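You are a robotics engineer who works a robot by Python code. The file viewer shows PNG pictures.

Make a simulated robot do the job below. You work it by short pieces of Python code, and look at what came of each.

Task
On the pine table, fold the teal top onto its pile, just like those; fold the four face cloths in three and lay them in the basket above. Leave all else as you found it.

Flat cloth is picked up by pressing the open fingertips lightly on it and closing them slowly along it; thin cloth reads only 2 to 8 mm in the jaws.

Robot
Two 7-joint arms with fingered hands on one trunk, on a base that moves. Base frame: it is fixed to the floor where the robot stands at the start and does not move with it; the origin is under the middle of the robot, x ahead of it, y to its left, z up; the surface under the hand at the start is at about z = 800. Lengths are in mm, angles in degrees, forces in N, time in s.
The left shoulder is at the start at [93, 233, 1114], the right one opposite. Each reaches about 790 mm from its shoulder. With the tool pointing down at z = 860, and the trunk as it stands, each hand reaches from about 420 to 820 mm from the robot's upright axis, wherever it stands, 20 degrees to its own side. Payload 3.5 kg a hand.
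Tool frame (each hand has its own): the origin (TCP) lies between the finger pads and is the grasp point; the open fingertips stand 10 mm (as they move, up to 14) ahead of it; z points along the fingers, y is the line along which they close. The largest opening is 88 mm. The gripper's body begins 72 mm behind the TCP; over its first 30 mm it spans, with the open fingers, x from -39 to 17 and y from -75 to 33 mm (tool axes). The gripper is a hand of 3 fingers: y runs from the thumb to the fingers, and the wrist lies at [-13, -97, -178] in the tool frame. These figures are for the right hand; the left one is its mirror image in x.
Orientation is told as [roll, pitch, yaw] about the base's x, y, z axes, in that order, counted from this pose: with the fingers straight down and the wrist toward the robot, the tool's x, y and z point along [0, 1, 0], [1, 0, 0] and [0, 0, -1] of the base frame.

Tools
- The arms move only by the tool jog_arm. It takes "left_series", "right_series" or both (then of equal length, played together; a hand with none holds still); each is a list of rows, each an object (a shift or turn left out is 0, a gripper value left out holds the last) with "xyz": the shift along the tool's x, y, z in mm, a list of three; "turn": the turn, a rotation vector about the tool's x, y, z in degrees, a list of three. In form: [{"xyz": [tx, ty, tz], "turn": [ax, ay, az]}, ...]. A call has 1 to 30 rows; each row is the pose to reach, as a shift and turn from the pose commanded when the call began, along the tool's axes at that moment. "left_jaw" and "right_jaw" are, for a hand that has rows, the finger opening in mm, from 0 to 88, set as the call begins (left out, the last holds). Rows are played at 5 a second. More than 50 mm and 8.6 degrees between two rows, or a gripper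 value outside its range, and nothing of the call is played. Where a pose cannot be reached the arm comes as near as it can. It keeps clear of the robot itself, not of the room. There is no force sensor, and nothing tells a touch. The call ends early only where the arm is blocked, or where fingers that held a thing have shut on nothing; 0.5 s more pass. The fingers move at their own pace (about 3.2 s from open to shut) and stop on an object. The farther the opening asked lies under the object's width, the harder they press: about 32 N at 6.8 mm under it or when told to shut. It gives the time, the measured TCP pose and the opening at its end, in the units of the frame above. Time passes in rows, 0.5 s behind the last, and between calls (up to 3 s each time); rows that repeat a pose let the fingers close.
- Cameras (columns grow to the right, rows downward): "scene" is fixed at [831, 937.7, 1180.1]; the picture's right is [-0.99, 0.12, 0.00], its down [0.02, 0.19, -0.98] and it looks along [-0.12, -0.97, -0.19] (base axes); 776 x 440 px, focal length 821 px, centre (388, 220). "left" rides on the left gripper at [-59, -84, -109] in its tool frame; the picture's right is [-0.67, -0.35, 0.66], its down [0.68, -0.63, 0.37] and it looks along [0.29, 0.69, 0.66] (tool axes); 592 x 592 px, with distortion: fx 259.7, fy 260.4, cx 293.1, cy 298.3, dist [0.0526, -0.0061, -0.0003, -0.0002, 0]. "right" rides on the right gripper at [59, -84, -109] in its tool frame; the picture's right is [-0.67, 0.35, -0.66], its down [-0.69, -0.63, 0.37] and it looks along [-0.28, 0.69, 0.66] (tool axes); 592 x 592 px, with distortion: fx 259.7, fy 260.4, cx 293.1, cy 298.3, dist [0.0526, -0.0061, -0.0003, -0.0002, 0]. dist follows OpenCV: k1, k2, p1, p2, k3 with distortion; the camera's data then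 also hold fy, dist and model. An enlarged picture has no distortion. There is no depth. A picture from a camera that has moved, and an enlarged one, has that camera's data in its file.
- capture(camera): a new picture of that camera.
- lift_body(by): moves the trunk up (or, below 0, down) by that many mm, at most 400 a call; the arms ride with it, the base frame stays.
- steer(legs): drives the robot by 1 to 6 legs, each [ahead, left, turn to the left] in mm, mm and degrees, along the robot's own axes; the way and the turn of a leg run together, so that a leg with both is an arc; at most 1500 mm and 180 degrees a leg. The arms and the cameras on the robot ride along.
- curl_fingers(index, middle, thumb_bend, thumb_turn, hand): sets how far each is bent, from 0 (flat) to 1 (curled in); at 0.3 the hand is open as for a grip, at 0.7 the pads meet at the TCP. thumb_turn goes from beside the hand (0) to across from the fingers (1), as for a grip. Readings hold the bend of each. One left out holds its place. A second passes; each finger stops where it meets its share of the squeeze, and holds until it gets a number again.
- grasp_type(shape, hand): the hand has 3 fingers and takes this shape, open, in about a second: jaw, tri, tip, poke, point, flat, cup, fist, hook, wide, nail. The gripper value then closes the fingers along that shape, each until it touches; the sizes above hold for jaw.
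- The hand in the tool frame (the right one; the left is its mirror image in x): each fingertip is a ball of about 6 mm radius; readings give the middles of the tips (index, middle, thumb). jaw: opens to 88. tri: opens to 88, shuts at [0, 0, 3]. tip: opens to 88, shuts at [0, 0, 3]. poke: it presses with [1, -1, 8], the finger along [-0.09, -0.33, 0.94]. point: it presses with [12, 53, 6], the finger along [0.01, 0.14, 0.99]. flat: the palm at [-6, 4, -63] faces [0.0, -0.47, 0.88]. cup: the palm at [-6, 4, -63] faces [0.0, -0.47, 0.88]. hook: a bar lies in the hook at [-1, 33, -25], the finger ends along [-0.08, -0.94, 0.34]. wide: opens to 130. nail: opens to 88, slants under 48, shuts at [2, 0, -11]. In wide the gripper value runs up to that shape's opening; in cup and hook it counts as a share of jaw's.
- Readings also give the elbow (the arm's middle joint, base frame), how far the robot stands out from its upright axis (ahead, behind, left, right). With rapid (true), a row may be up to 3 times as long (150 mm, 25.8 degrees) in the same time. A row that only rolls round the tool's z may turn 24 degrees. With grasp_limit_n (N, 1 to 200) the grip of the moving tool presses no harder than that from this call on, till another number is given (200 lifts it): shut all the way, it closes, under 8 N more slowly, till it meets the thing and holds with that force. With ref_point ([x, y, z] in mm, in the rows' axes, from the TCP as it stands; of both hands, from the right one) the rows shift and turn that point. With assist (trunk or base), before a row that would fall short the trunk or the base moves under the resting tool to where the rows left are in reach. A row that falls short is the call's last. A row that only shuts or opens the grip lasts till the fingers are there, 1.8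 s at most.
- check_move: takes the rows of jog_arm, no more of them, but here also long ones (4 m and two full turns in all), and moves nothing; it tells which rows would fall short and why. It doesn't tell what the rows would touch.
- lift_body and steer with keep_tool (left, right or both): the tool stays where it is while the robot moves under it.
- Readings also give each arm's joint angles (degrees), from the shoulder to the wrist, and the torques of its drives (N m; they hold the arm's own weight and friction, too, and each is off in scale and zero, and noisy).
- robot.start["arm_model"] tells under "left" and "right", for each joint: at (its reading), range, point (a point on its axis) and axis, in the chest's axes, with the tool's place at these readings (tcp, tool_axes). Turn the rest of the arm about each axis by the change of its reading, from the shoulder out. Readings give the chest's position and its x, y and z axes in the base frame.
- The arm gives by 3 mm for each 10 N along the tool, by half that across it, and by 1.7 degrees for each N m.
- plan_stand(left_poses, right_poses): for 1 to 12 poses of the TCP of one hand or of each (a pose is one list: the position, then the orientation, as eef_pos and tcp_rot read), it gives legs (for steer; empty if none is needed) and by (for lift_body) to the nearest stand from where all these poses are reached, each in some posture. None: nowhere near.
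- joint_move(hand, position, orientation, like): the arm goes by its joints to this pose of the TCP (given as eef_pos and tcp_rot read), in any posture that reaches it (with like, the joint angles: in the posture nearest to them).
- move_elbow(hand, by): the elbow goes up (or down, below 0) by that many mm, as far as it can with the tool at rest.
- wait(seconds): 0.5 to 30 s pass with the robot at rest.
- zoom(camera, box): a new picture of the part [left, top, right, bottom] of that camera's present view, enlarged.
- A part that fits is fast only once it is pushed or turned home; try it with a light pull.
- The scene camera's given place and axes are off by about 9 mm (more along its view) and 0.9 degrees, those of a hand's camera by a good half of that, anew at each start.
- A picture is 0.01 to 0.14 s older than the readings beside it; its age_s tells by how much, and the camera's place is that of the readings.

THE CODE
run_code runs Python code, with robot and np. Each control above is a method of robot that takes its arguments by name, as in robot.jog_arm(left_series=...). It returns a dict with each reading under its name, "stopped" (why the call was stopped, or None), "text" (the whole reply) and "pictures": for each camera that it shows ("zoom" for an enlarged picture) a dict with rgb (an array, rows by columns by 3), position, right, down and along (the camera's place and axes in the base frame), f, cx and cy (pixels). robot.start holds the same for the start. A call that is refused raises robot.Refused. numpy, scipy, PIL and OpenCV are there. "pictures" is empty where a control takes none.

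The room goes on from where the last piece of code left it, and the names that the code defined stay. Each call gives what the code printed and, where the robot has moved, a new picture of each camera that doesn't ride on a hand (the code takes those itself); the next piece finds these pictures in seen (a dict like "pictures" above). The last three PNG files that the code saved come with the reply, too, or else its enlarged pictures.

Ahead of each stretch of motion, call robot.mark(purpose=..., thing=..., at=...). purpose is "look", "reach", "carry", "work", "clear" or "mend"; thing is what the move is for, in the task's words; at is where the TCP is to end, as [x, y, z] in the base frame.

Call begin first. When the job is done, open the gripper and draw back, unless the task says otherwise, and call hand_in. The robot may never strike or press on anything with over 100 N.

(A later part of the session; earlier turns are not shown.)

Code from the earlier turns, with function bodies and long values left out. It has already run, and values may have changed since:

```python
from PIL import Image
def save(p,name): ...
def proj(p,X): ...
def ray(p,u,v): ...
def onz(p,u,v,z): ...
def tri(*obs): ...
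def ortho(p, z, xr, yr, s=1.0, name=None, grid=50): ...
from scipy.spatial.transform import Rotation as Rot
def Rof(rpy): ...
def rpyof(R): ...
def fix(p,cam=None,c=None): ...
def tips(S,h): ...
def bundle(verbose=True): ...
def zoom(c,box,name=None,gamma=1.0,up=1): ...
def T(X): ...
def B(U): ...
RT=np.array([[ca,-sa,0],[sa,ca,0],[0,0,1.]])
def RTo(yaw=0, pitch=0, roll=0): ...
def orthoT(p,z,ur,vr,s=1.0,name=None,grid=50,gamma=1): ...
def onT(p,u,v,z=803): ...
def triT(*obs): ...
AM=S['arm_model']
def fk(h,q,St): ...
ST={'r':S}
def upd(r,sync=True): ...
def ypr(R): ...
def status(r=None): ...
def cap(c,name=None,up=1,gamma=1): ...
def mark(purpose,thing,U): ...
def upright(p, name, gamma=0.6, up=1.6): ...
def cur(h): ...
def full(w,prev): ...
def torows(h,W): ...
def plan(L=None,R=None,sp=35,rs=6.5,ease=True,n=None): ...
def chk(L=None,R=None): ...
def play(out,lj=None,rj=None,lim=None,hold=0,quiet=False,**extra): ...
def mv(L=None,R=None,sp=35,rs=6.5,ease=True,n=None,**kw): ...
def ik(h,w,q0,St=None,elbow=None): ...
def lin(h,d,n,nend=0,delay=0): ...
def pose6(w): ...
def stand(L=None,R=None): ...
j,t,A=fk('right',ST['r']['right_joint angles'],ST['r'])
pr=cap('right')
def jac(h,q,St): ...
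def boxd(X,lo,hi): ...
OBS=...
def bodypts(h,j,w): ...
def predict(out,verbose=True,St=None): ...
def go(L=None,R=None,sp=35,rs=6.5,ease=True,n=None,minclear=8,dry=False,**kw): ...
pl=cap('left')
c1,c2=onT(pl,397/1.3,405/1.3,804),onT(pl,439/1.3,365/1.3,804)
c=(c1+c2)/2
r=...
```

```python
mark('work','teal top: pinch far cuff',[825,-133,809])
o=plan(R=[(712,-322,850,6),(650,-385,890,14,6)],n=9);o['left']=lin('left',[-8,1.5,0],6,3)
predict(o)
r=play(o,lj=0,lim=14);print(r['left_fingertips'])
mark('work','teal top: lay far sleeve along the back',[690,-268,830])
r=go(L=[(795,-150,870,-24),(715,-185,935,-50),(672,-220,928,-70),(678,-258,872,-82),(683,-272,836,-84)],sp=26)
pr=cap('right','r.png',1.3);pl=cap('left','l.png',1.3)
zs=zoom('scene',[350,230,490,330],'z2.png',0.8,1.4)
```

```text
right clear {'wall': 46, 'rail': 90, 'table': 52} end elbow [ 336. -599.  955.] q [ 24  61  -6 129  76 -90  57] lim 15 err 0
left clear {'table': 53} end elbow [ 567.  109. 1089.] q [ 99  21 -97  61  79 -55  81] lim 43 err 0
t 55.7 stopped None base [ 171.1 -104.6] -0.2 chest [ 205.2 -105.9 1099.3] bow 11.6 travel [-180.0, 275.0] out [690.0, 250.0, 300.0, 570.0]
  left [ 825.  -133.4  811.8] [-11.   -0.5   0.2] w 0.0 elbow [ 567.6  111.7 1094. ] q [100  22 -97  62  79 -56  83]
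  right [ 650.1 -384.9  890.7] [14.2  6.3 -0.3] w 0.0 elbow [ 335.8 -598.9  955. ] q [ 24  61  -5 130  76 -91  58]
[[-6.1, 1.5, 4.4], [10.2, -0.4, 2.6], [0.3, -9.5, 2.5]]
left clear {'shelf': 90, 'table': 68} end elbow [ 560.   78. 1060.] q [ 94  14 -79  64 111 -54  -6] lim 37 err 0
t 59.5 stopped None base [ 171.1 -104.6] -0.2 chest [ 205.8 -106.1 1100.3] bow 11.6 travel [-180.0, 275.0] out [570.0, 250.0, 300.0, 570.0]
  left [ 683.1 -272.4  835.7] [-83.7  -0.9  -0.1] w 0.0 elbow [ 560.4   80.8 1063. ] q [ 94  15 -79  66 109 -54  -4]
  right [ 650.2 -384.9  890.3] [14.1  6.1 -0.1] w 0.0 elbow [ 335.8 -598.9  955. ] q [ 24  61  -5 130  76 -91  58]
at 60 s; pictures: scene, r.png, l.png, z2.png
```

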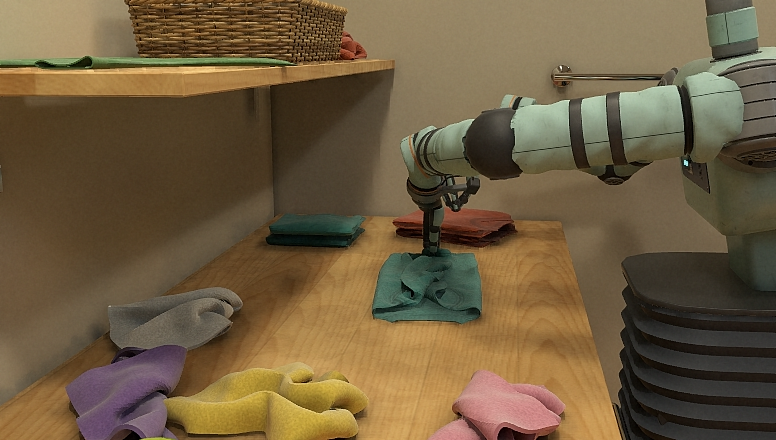

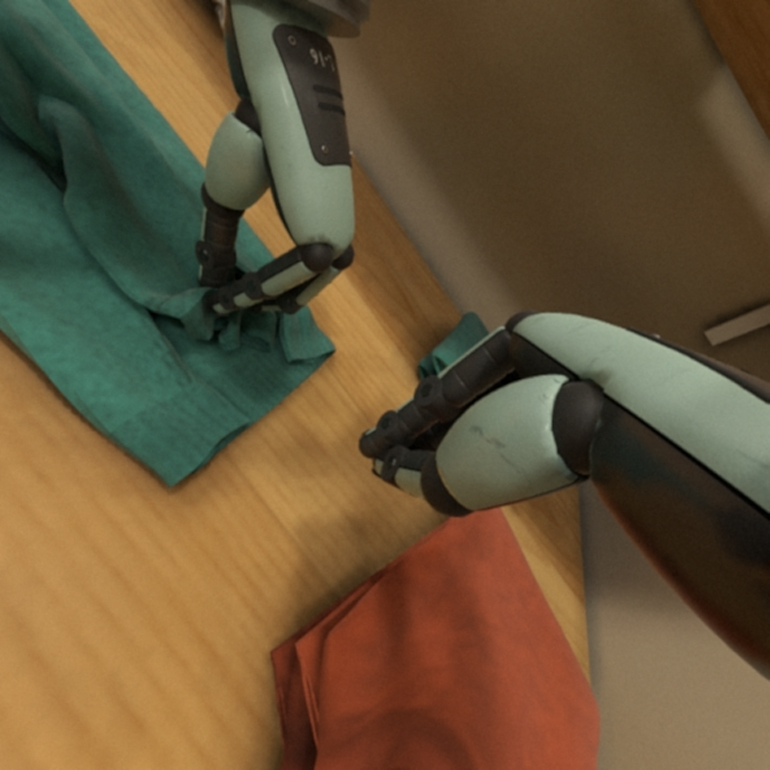

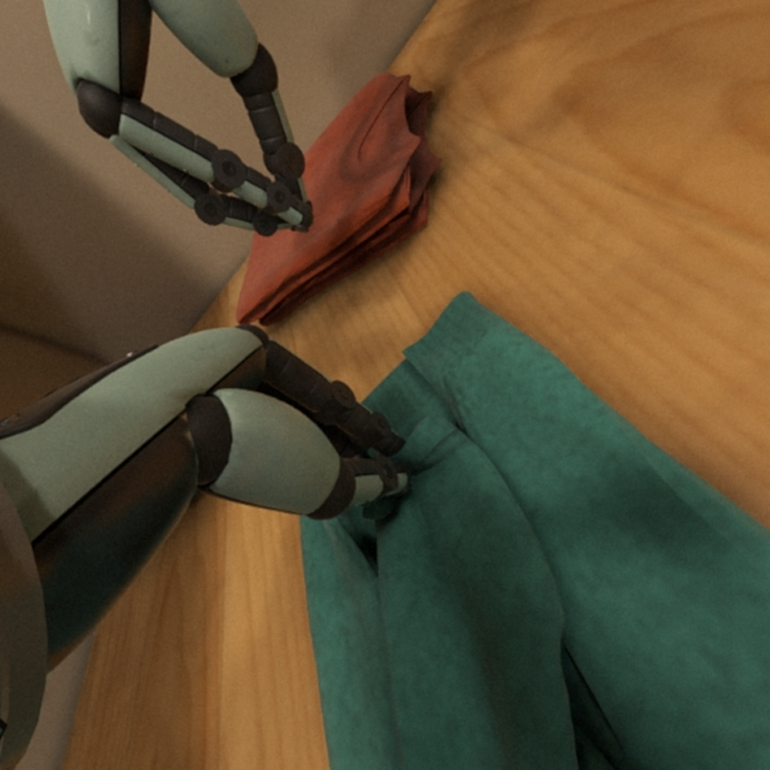

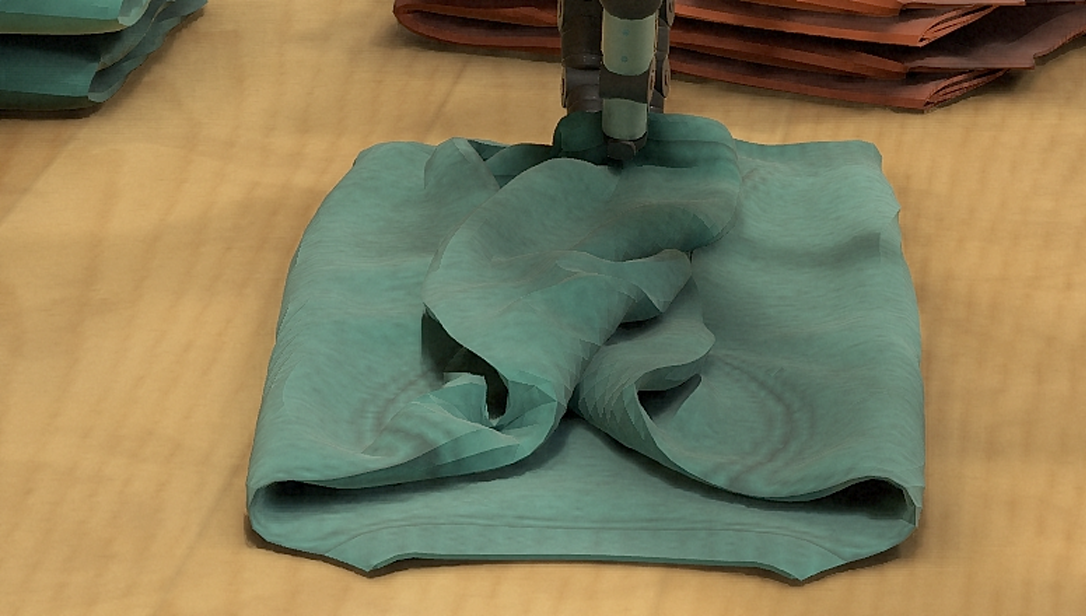

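```python
go(L=[(674,-280,828,-84)],sp=8,quiet=True)
mark('clear','teal top: far cuff',[690,-200,900])
play({'left':lin('left',[0,-10,4],5)},lj=36,quiet=True)
mark('reach','teal top: shoulders',[722,5,880])
Lw=[(680,-280,875,-84),(705,-150,905,-84),(722,-10,895,-82),(724,8,880,-82)]
Rw=[(648,-383,892,16,5),(625,-320,905,40,0),(605,-130,900,80,0),(603,-15,880,96,0)]
o=go(L=Lw,R=Rw,dry=True)
```

```text
left clear {'table': 72} end elbow [ 559.   73. 1056.] q [ 93  13 -79  65 108 -53  -4] lim 36 err 0
left clear {'shelf': 70, 'table': 101} end elbow [ 514.  300. 1081.] q [ 81  57 -68  88 127 -66 -23] lim 35 err 0
right clear {'wall': 44, 'rail': 76, 'table': 75} end elbow [ 520. -353.  947.] q [ 67  17 -43  96 100 -98   8] lim 15 err 0
at 62 s; pictures: scene
```

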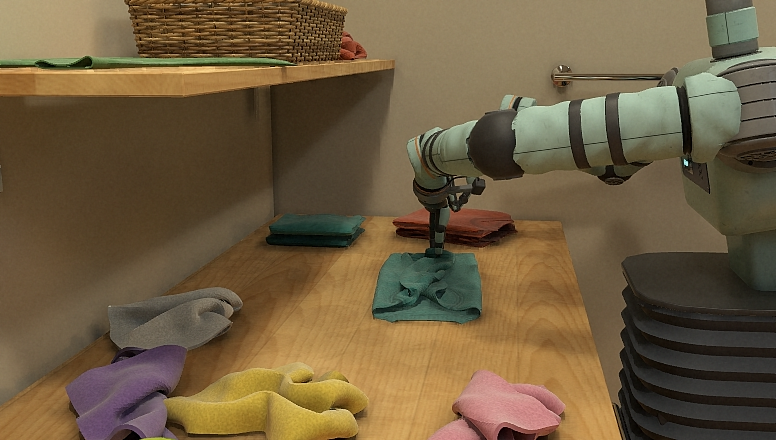

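```python
r=play(o,lj=44,rj=44)
pr=cap('right','r.png',1.3);pl=cap('left','l.png',1.3)
a1=orthoT(pl,810,(540,820),(-380,90),2)
a2=orthoT(pr,810,(540,820),(-380,90),2)
Image.fromarray(np.vstack([a1,a2])).save('o1.png')
```

```text
t 66.5 stopped None base [ 171.1 -104.6] -0.2 chest [ 206.4 -103.5 1100. ] bow 11.7 travel [-180.0, 275.0] out [610.0, 250.0, 480.0, 320.0]
  left [724.3   7.8 881.3] [-82.   -0.6   0.1] w 42.6 elbow [ 513.7  302.4 1088. ] q [ 83  58 -69  90 127 -65 -22]
  right [603.4 -14.7 879.5] [96.  -0.1  0.1] w 44.1 elbow [ 521.2 -354.7  949. ] q [ 67  18 -43  97 100 -98   9]
at 67 s; pictures: scene, r.png, l.png, o1.png
```

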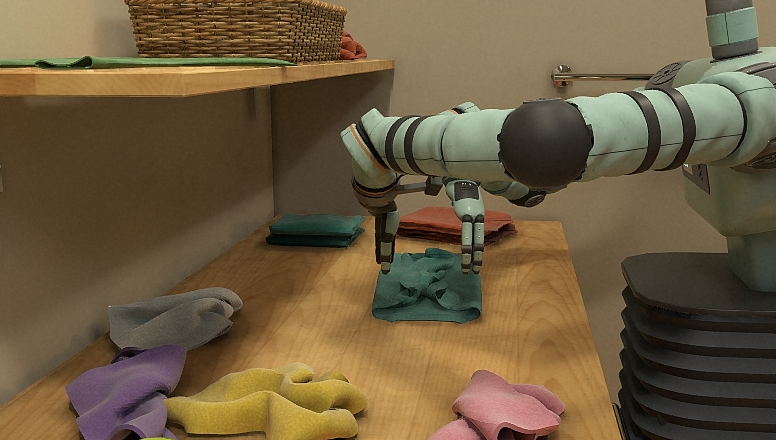

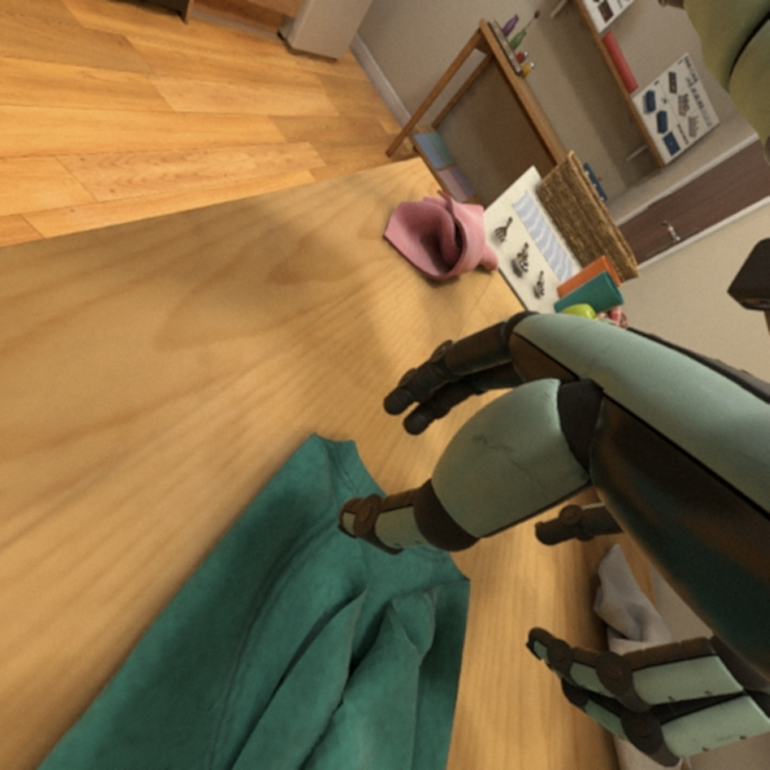

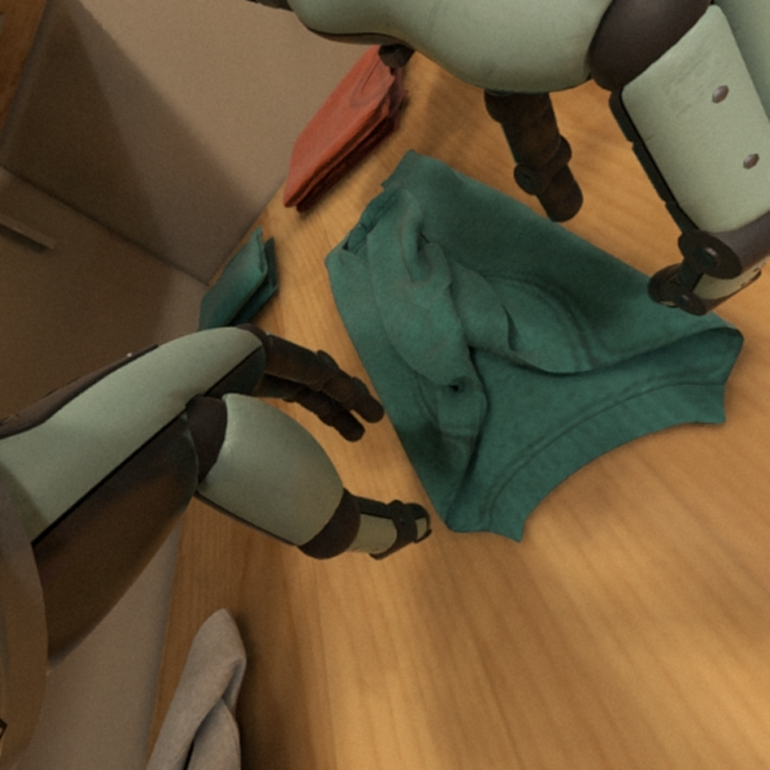

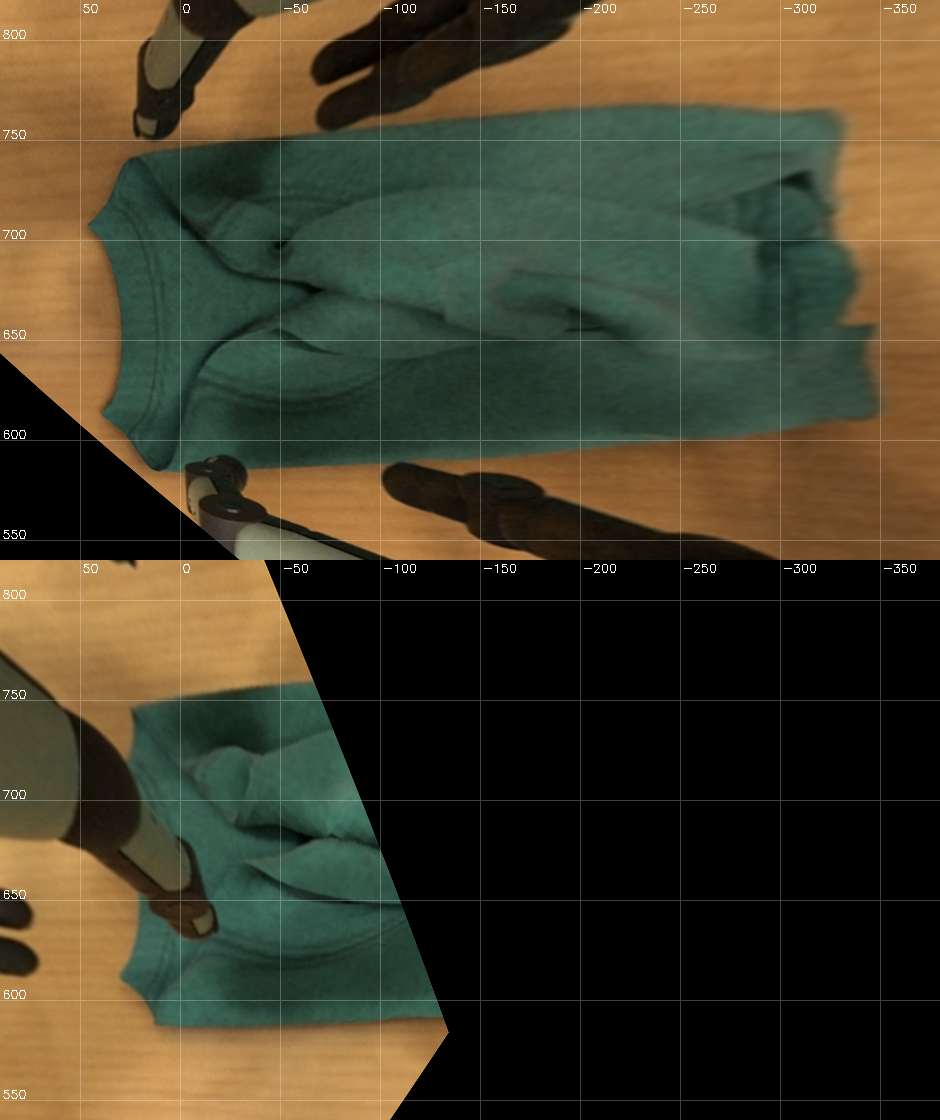

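```python
def arcpts(p0,p1,h,zs0,zs1,ks=(0.12,0.3,0.5,0.7,0.88,1.0)):
    out=[]
    for k in ks:
        th=np.pi*k;s=(1-np.cos(th))/2
        out.append((p0[0]+(p1[0]-p0[0])*s,p0[1]+(p1[1]-p0[1])*s,zs0+(zs1-zs0)*k+h*np.sin(th),k))
    return out
La=[(730,16,812,-84,5)]+[(a_,b_,c_,-84+6*k,5-5*k) for a_,b_,c_,k in arcpts((730,0),(753,-277),105,812,845)]
Ra=[(601,8,812,96,-5)]+[(a_,b_,c_,96,-5+25*k) for a_,b_,c_,k in arcpts((601,-5),(625,-288),105,812,845)]
o=go(L=La,R=Ra,dry=True,sp=25)
```

```text
left clear {'shelf': 39, 'table': 59} end elbow [ 546.   24. 1062.] q [ 96   3 -75  35 121 -59 -19] lim 26 err 0
right clear {'wall': 111, 'table': 37} end elbow [ 392. -527.  900.] q [  34   43  -10   98  135 -105  -31] lim 28 err 0
at 67 s; pictures: scene
```

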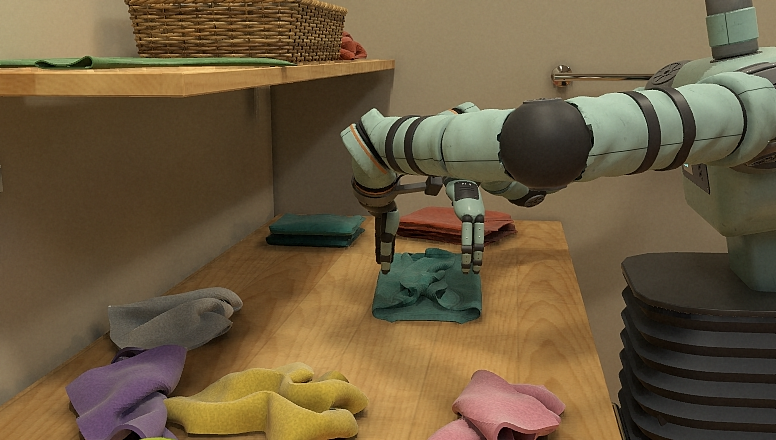

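```python
go(L=[(729,16,832,-84,7),(729,16,810.5,-84,7)],R=[(601,8,832,96,-7),(601,8,810.5,96,-7)],sp=[20,7],lj=33,rj=33,quiet=True)
mark('work','teal top: pinch shoulders',[730,0,811])
r=play({'left':lin('left',[1.5,-17,-1.5],6,4),'right':lin('right',[1,-11,-1.5],6,4)},lj=0,rj=0,lim=20)
print(r['left_fingertips'],r['right_fingertips'])
zs=zoom('scene',[360,255,495,335],'z1.png',0.8,1.4)
zl=zoom('left',[230,280,390,450],'z2.png',0.8,1.2)
zr=zoom('right',[200,280,350,440],'z3.png',0.8,1.2)
```

```text
left clear {'shelf': 90, 'table': 59} end elbow [ 503.  304. 1027.] q [ 70  53 -65  82 130 -60 -41] lim 33 err 0
right clear {'table': 50} end elbow [ 510. -321.  930.] q [ 65  11 -49  87  91 -96   5] lim 33 err 0
t 70.9 stopped None base [ 171.2 -104.6] -0.2 chest [ 204.6 -103.6 1099.6] bow 11.6 travel [-180.0, 275.0] out [610.0, 250.0, 470.0, 310.0]
  left [730.2  -2.  813.6] [-84.    7.    0.2] w 0.0 elbow [ 507.6  294.4 1027. ] q [ 71  52 -64  82 127 -59 -38]
  right [602.9  -3.  812.2] [96.  -7.2 -0.4] w 0.0 elbow [ 516.3 -336.4  940. ] q [ 67  14 -52  90  93 -94   6]
[[-5.1, 1.4, 2.5], [8.0, 0.8, 3.0], [-0.8, -10.1, 2.3]] [[6.0, 3.1, 3.2], [-5.1, 4.9, 2.9], [0.3, -6.7, 3.7]]
at 72 s; pictures: scene, z1.png, z2.png, z3.png
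```

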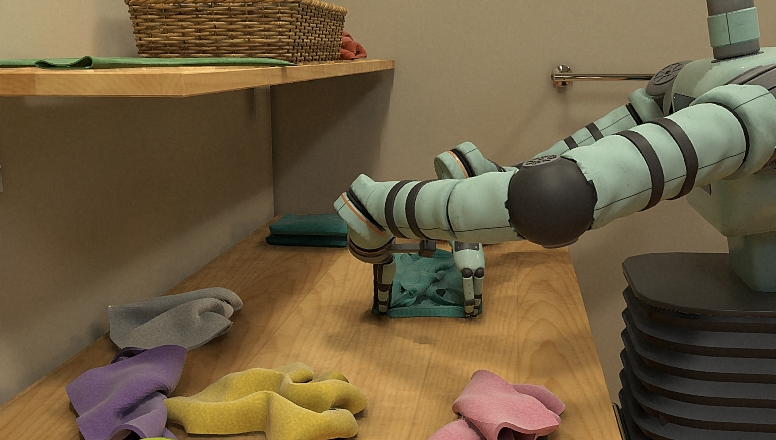

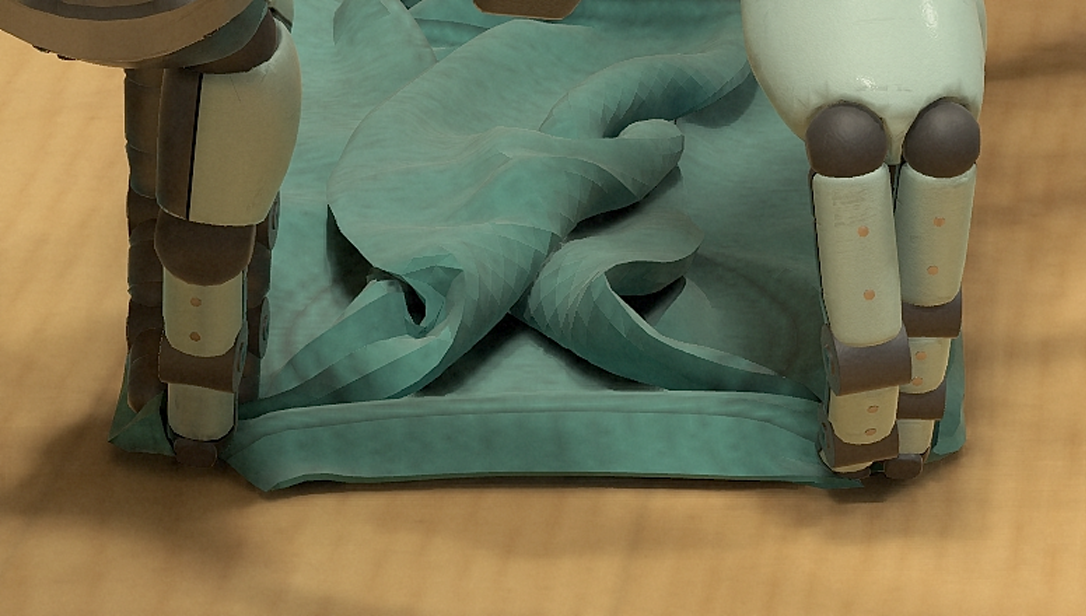

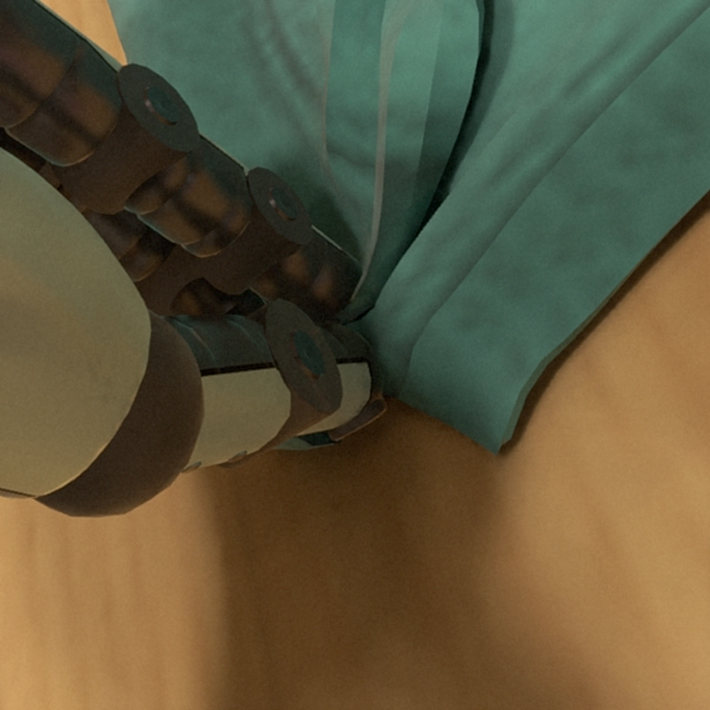

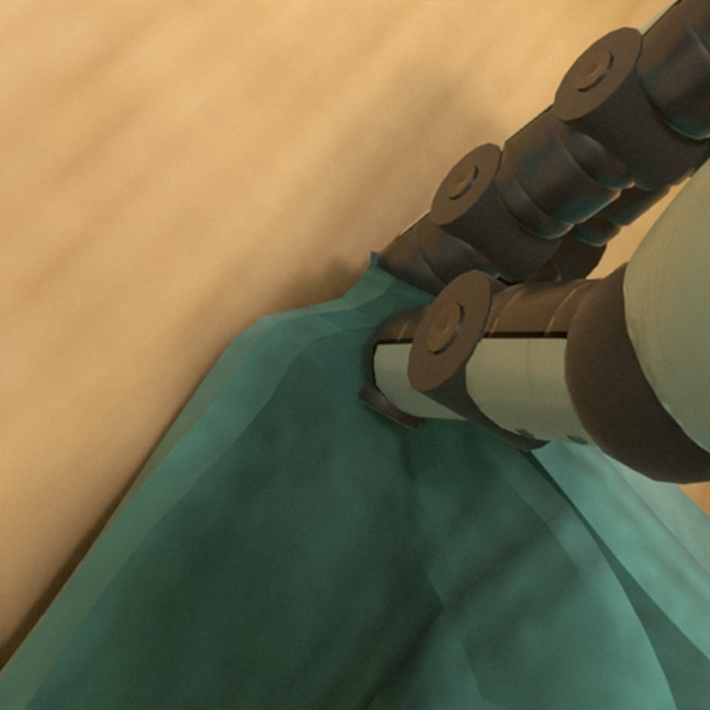

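```python
mark('work','teal top: fold in half',[753,-277,845])
La=[(a_,b_,c_,-84+6*k,7-7*k) for a_,b_,c_,k in arcpts((730,-2),(753,-277),105,812,845)]
Ra=[(a_,b_,c_,96,-7+27*k) for a_,b_,c_,k in arcpts((603,-3),(626,-288),105,812,845)]
r=go(L=La[:4],R=Ra[:4],sp=20)
pr=cap('right','r.png',1.3);pl=cap('left','l.png',1.3)
zs=zoom('scene',[330,160,530,330],'z1.png',0.8,1.4)
```

```text
left clear {'shelf': 40, 'table': 70} end elbow [ 567.  111. 1100.] q [ 99  22 -73  60 122 -62 -11] lim 35 err 0
right clear {'wall': 117, 'table': 62} end elbow [ 447. -527.  956.] q [ 49  48 -21 108 131 -99 -13] lim 33 err 0
t 76.7 stopped None base [ 171.1 -104.6] -0.2 chest [ 206.5 -105.1 1100.1] bow 11.7 travel [-180.0, 275.0] out [620.0, 250.0, 310.0, 500.0]
  left [ 748.5 -220.5  921.2] [-79.7   2.    0.1] w 0.0 elbow [ 568.4  116.1 1104. ] q [ 99  23 -73  63 121 -62  -9]
  right [ 621.5 -229.3  920. ] [95.9 11.6  0.1] w 0.0 elbow [ 447.9 -531.1  959. ] q [ 50  49 -21 109 130 -98 -12]
at 78 s; pictures: scene, r.png, l.png, z1.png
```

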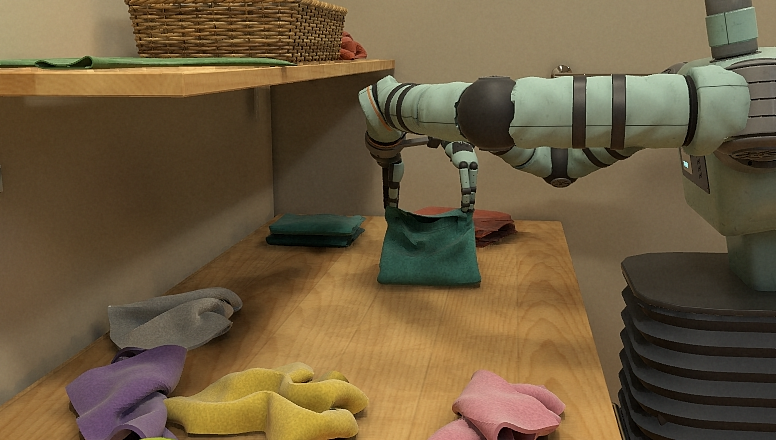

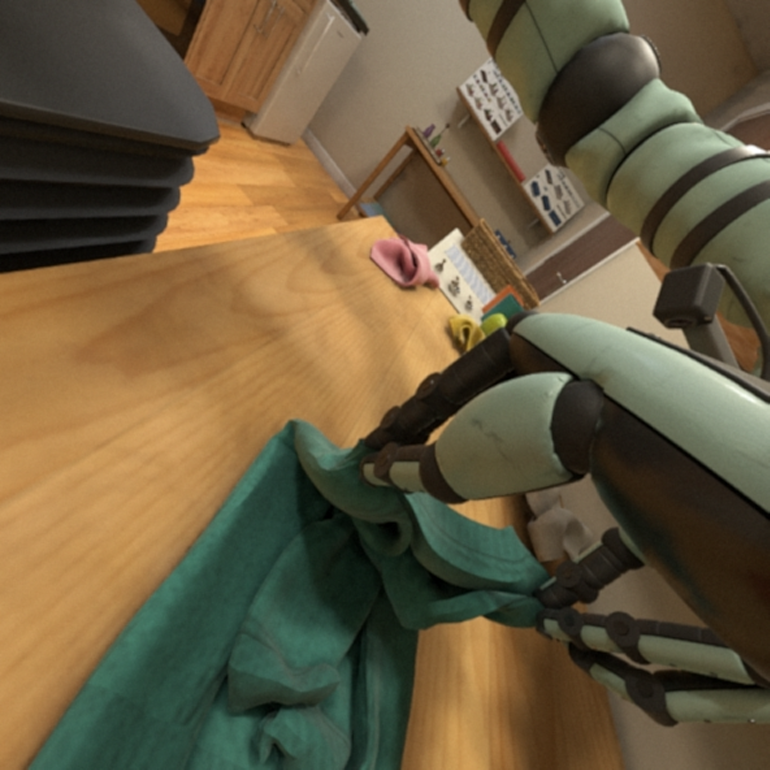

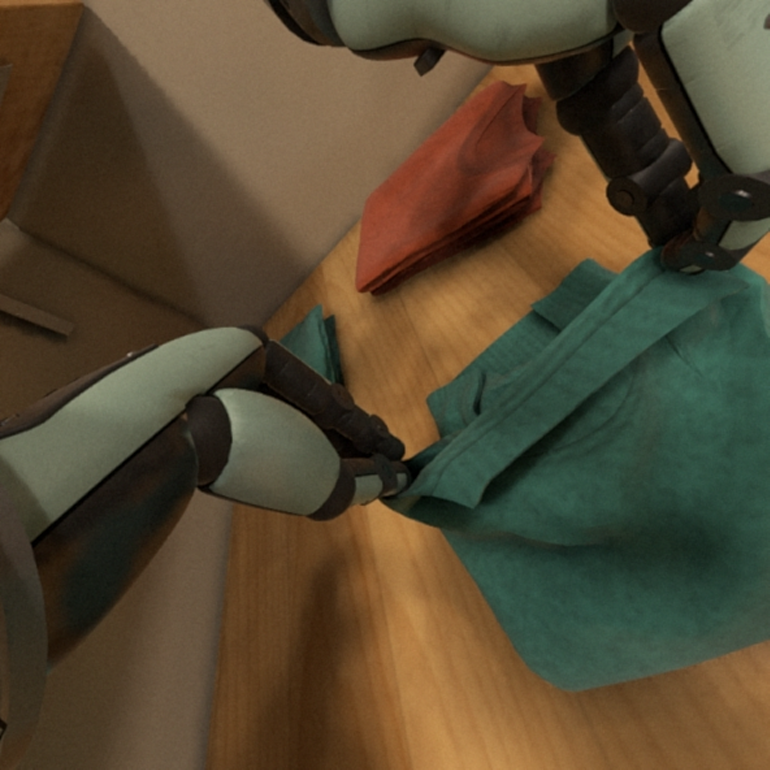

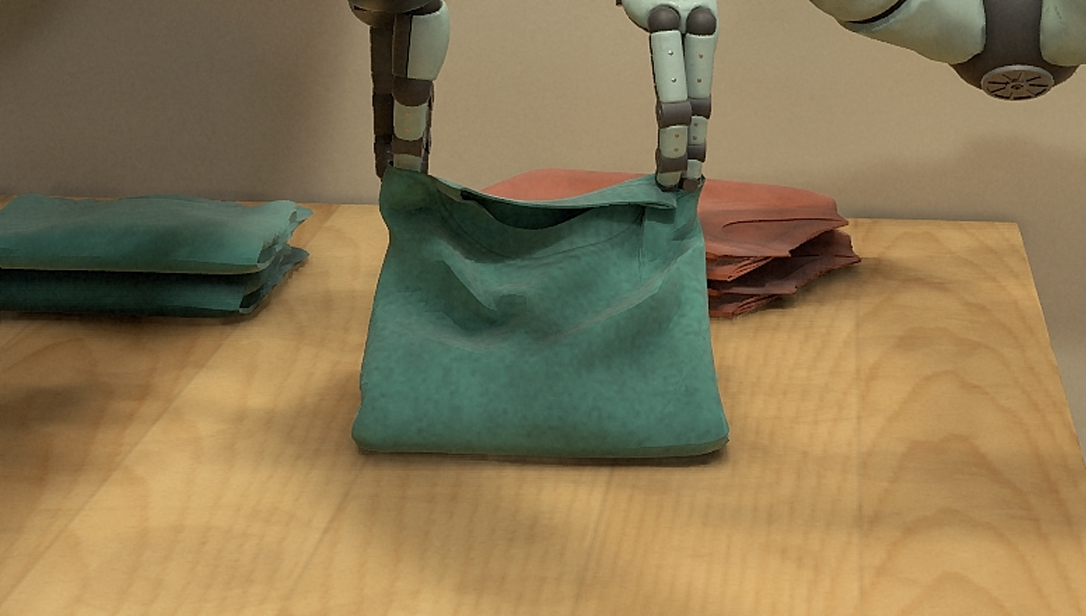

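```python
print(onT(pl,587/1.3,259/1.3,808),onT(pl,426/1.3,398/1.3,808),onT(pl,560/1.3,690/1.3,810))
r=go(L=[(753,-270,878,-79,1),(755,-286,840,-78,0)],R=[(624,-281,878,96,17),(625,-298,838,96,22)],sp=16)
pr=cap('right','r.png',1.3);pl=cap('left','l.png',1.3)
zs=zoom('scene',[360,220,500,300],'z1.png',0.8,1.4)
```

```text
[ 610.5 -343.4  808. ] [ 765.8 -325.6  808. ] [ 756.7 -132.9  810. ]
left clear {'shelf': 44, 'table': 85} end elbow [ 537.    3. 1059.] q [ 97  -1 -73  29 121 -60 -23] lim 22 err 0
right clear {'wall': 98, 'table': 46} end elbow [ 387. -540.  908.] q [  33   46  -12   96  138 -101  -37] lim 26 err 0
t 80.2 stopped None base [ 171.1 -104.6] -0.2 chest [ 206.2 -105.9 1099.8] bow 11.7 travel [-180.0, 275.0] out [630.0, 250.0, 310.0, 510.0]
  left [ 755.6 -287.7  840.2] [-78.   -0.    0.3] w 0.0 elbow [ 540.   11. 1059.] q [ 96   1 -72  32 119 -60 -20]
  right [ 624.6 -298.5  837.5] [96.1 21.6 -0.2] w 0.0 elbow [ 384.6 -542.1  908. ] q [  33   46  -12   98  137 -101  -36]
at 81 s; pictures: scene, r.png, l.png, z1.png
```

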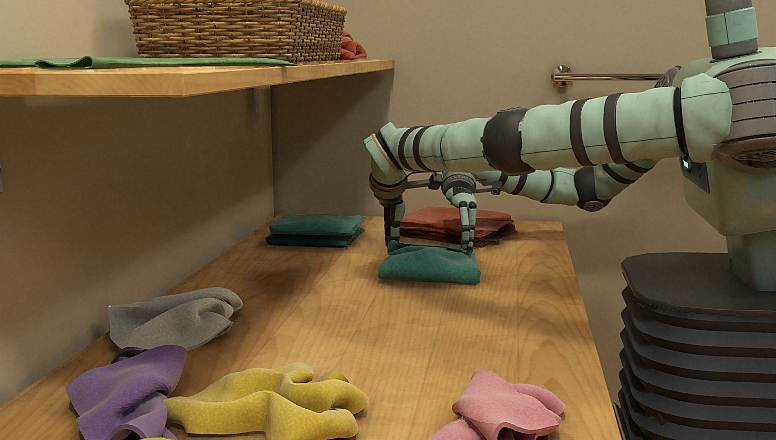

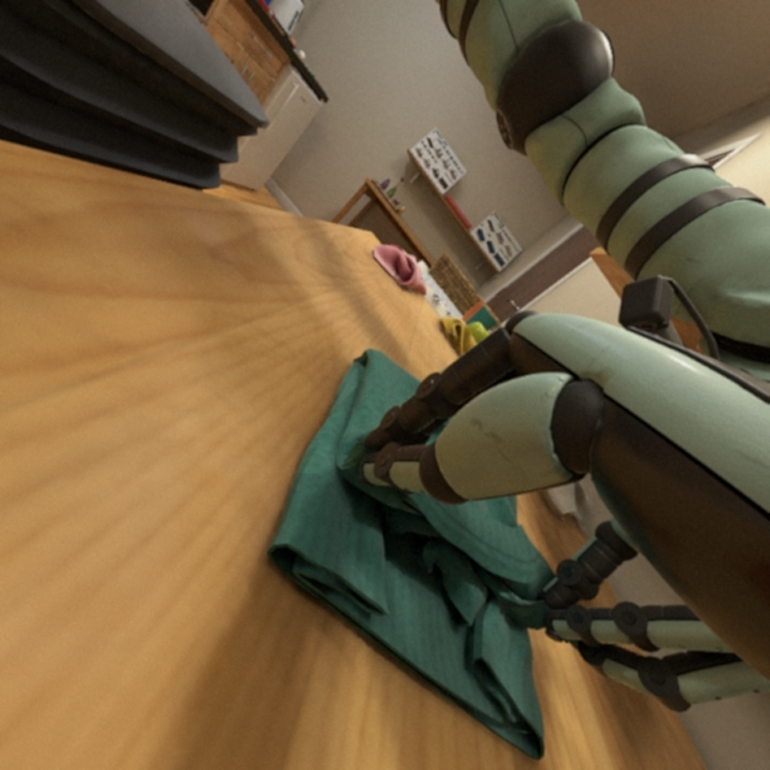

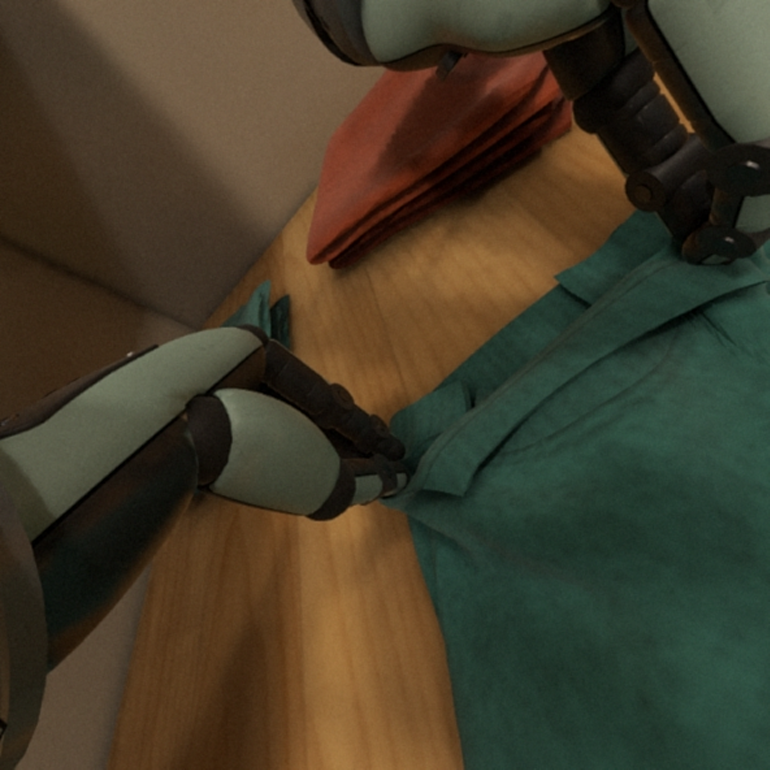

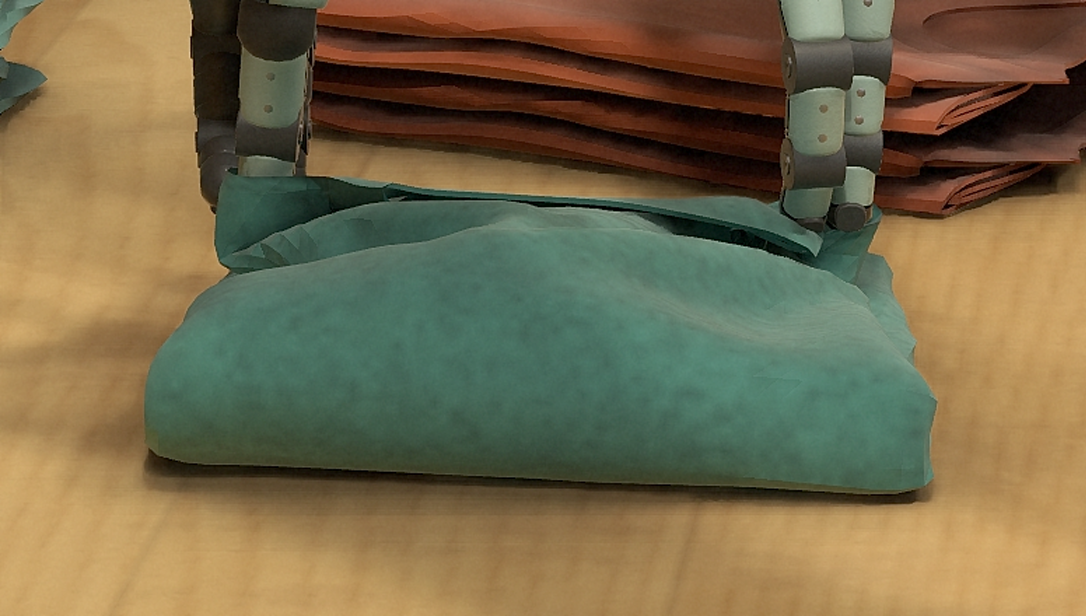

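```python
status()
print('fold',onT(zs,150/1.4,440/1.4,810),onT(zs,930/1.4,470/1.4,810))
mark('clear','teal top: shoulders',[755,-305,845])
go(L=[(755,-289,831,-78,0)],R=[(624,-300,831,96,22)],sp=8,quiet=True)
o={'left':lin('left',[-2,-13,3,4,0],6),'right':lin('right',[1,-14,7,0,0],6)}
predict(o)
r=play(o,lj=30,rj=30)
pr=cap('right','r.png',1.3);pl=cap('left','l.png',1.3)
zs=zoom('scene',[360,220,500,300],'z1.png',0.8,1.4)
```

```text
t 80.2 stopped None base [ 171.1 -104.6] -0.2 chest [ 206.2 -105.9 1099.8] bow 11.7 travel [-180.0, 275.0] out [630.0, 250.0, 310.0, 510.0]
  left [ 755.6 -287.7  840.2] [-78.   -0.    0.3] w 0.0 elbow [ 540.   11. 1059.] q [ 96   1 -72  32 119 -60 -20]
  right [ 624.6 -298.5  837.5] [96.1 21.6 -0.2] w 0.0 elbow [ 384.6 -542.1  908. ] q [  33   46  -12   98  137 -101  -36]
fold [ 759.9 -158.5  810. ] [ 593.3 -161.2  810. ]
left clear {'shelf': 98, 'table': 76} end elbow [ 531.   -8. 1053.] q [ 96  -3 -70  24 120 -61 -25] lim 19 err 0
right clear {'wall': 104, 'table': 44} end elbow [ 384. -540.  904.] q [  33   46  -12   96  137 -102  -37] lim 26 err 0
left clear {'shelf': 102, 'table': 76} end elbow [ 527.  -17. 1060.] q [ 98  -4 -77  24 123 -57 -21] lim 18 err 0
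right clear {'wall': 97, 'table': 45} end elbow [ 383. -547.  912.] q [  33   48  -11   95  140 -103  -38] lim 24 err 0
t 84.6 stopped None base [ 171.1 -104.6] -0.2 chest [ 206.2 -106.3 1099.8] bow 11.7 travel [-180.0, 275.0] out [620.0, 250.0, 310.0, 520.0]
  left [ 753.  -302.7  834.4] [-73.9  -0.1   0.3] w 30.7 elbow [ 533.9   -4.2 1063. ] q [ 98  -2 -78  30 121 -55 -17]
  right [ 624.7 -314.5  838.1] [96.1 21.6 -0.2] w 28.4 elbow [ 380.6 -546.3  910. ] q [  32   47  -10   96  139 -104  -36]
at 85 s; pictures: scene, r.png, l.png, z1.png
```

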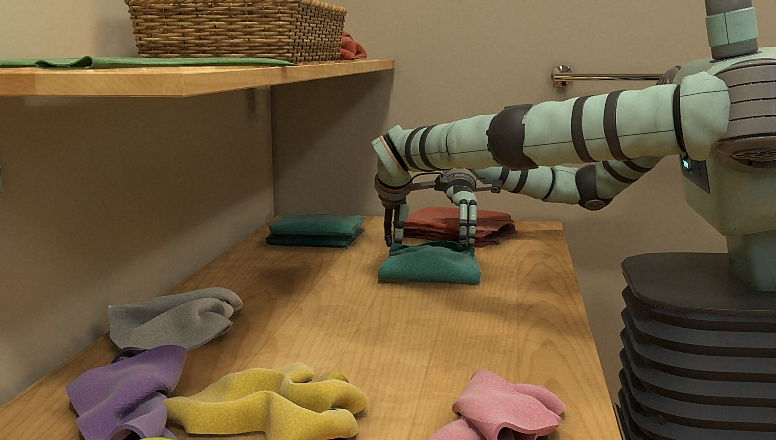

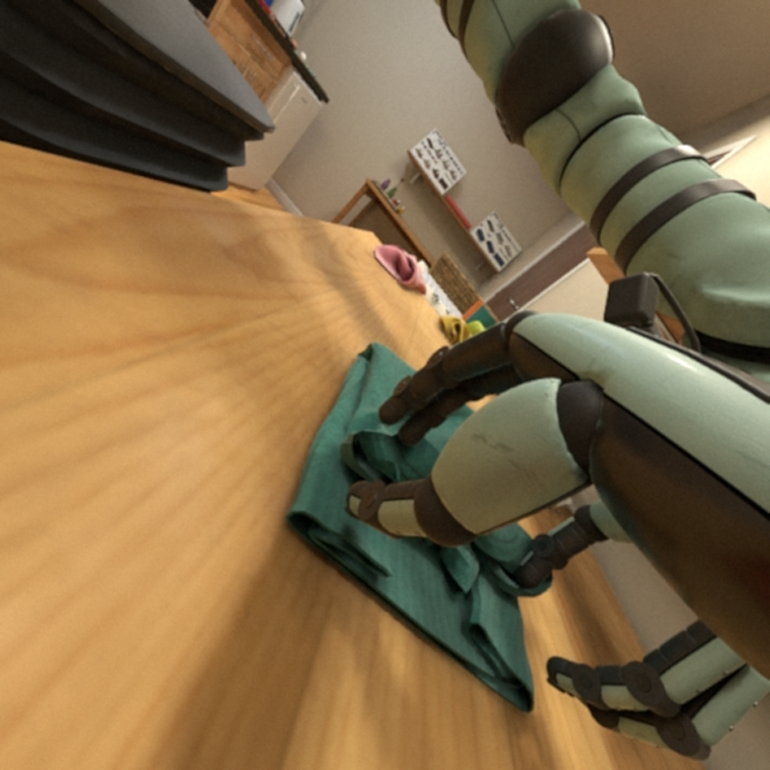

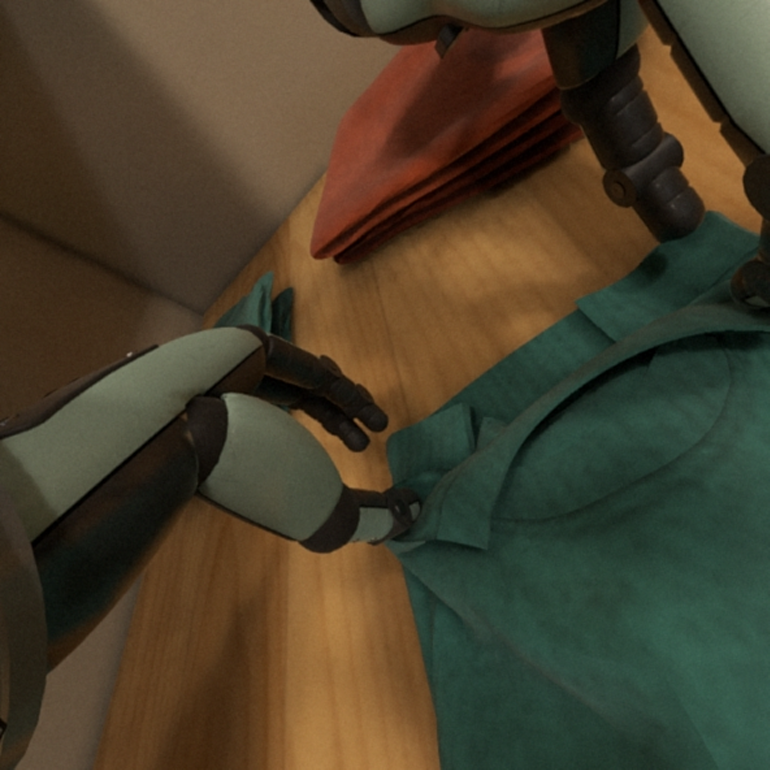

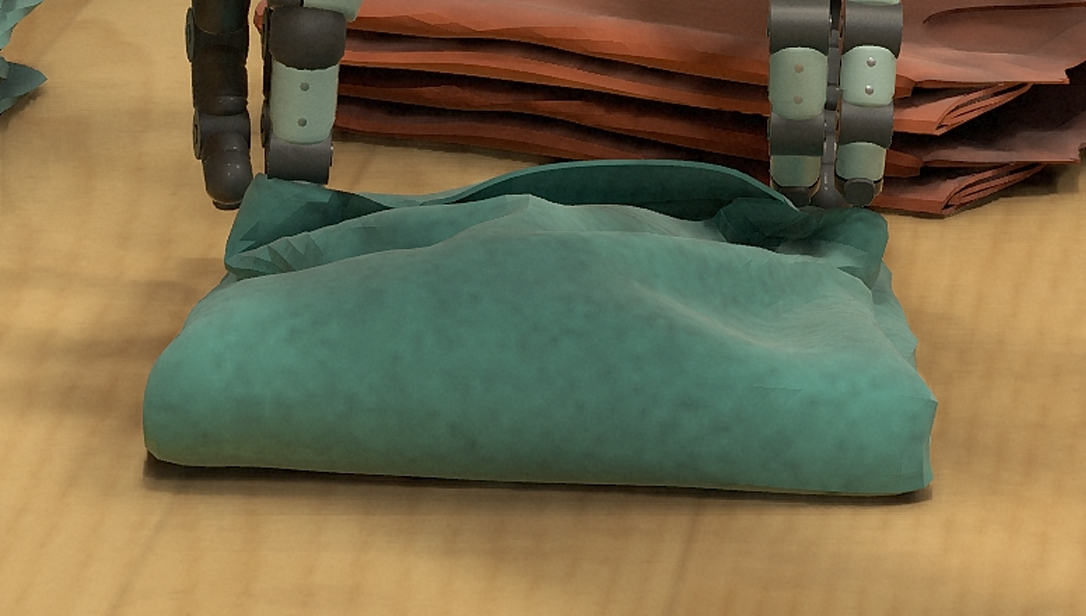

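```python
r=go(L=[(752,-300,860,-72),(740,-270,885,-68)],R=[(625,-316,862,95,18),(628,-305,885,92,8)],sp=22)
pr=cap('right','r.png',1.3);pl=cap('left','l.png',1.3)
zs=zoom('scene',[360,220,500,300],'z1.png',0.8,1.4)
```

```text
left clear {'shelf': 80, 'table': 94} end elbow [ 562.   63. 1110.] q [104  14 -86  57 115 -50   6] lim 22 err 0
right clear {'wall': 84, 'rail': 108, 'table': 55} end elbow [ 410. -561.  952.] q [  41   54  -16  105  132 -102  -19] lim 24 err 0
t 86.6 stopped None base [ 171.1 -104.6] -0.2 chest [ 206.3 -106.  1099.8] bow 11.7 travel [-180.0, 275.0] out [600.0, 250.0, 300.0, 540.0]
  left [ 740.5 -270.3  886.1] [-68.3  -0.1  -0.1] w 30.7 elbow [ 562.2   66.7 1115. ] q [104  15 -86  58 115 -50   7]
  right [ 627.6 -304.6  885.2] [91.8  8.  -0.2] w 28.4 elbow [ 407.8 -562.8  955. ] q [  41   55  -16  107  131 -101  -19]
at 87 s; pictures: scene, r.png, l.png, z1.png
```

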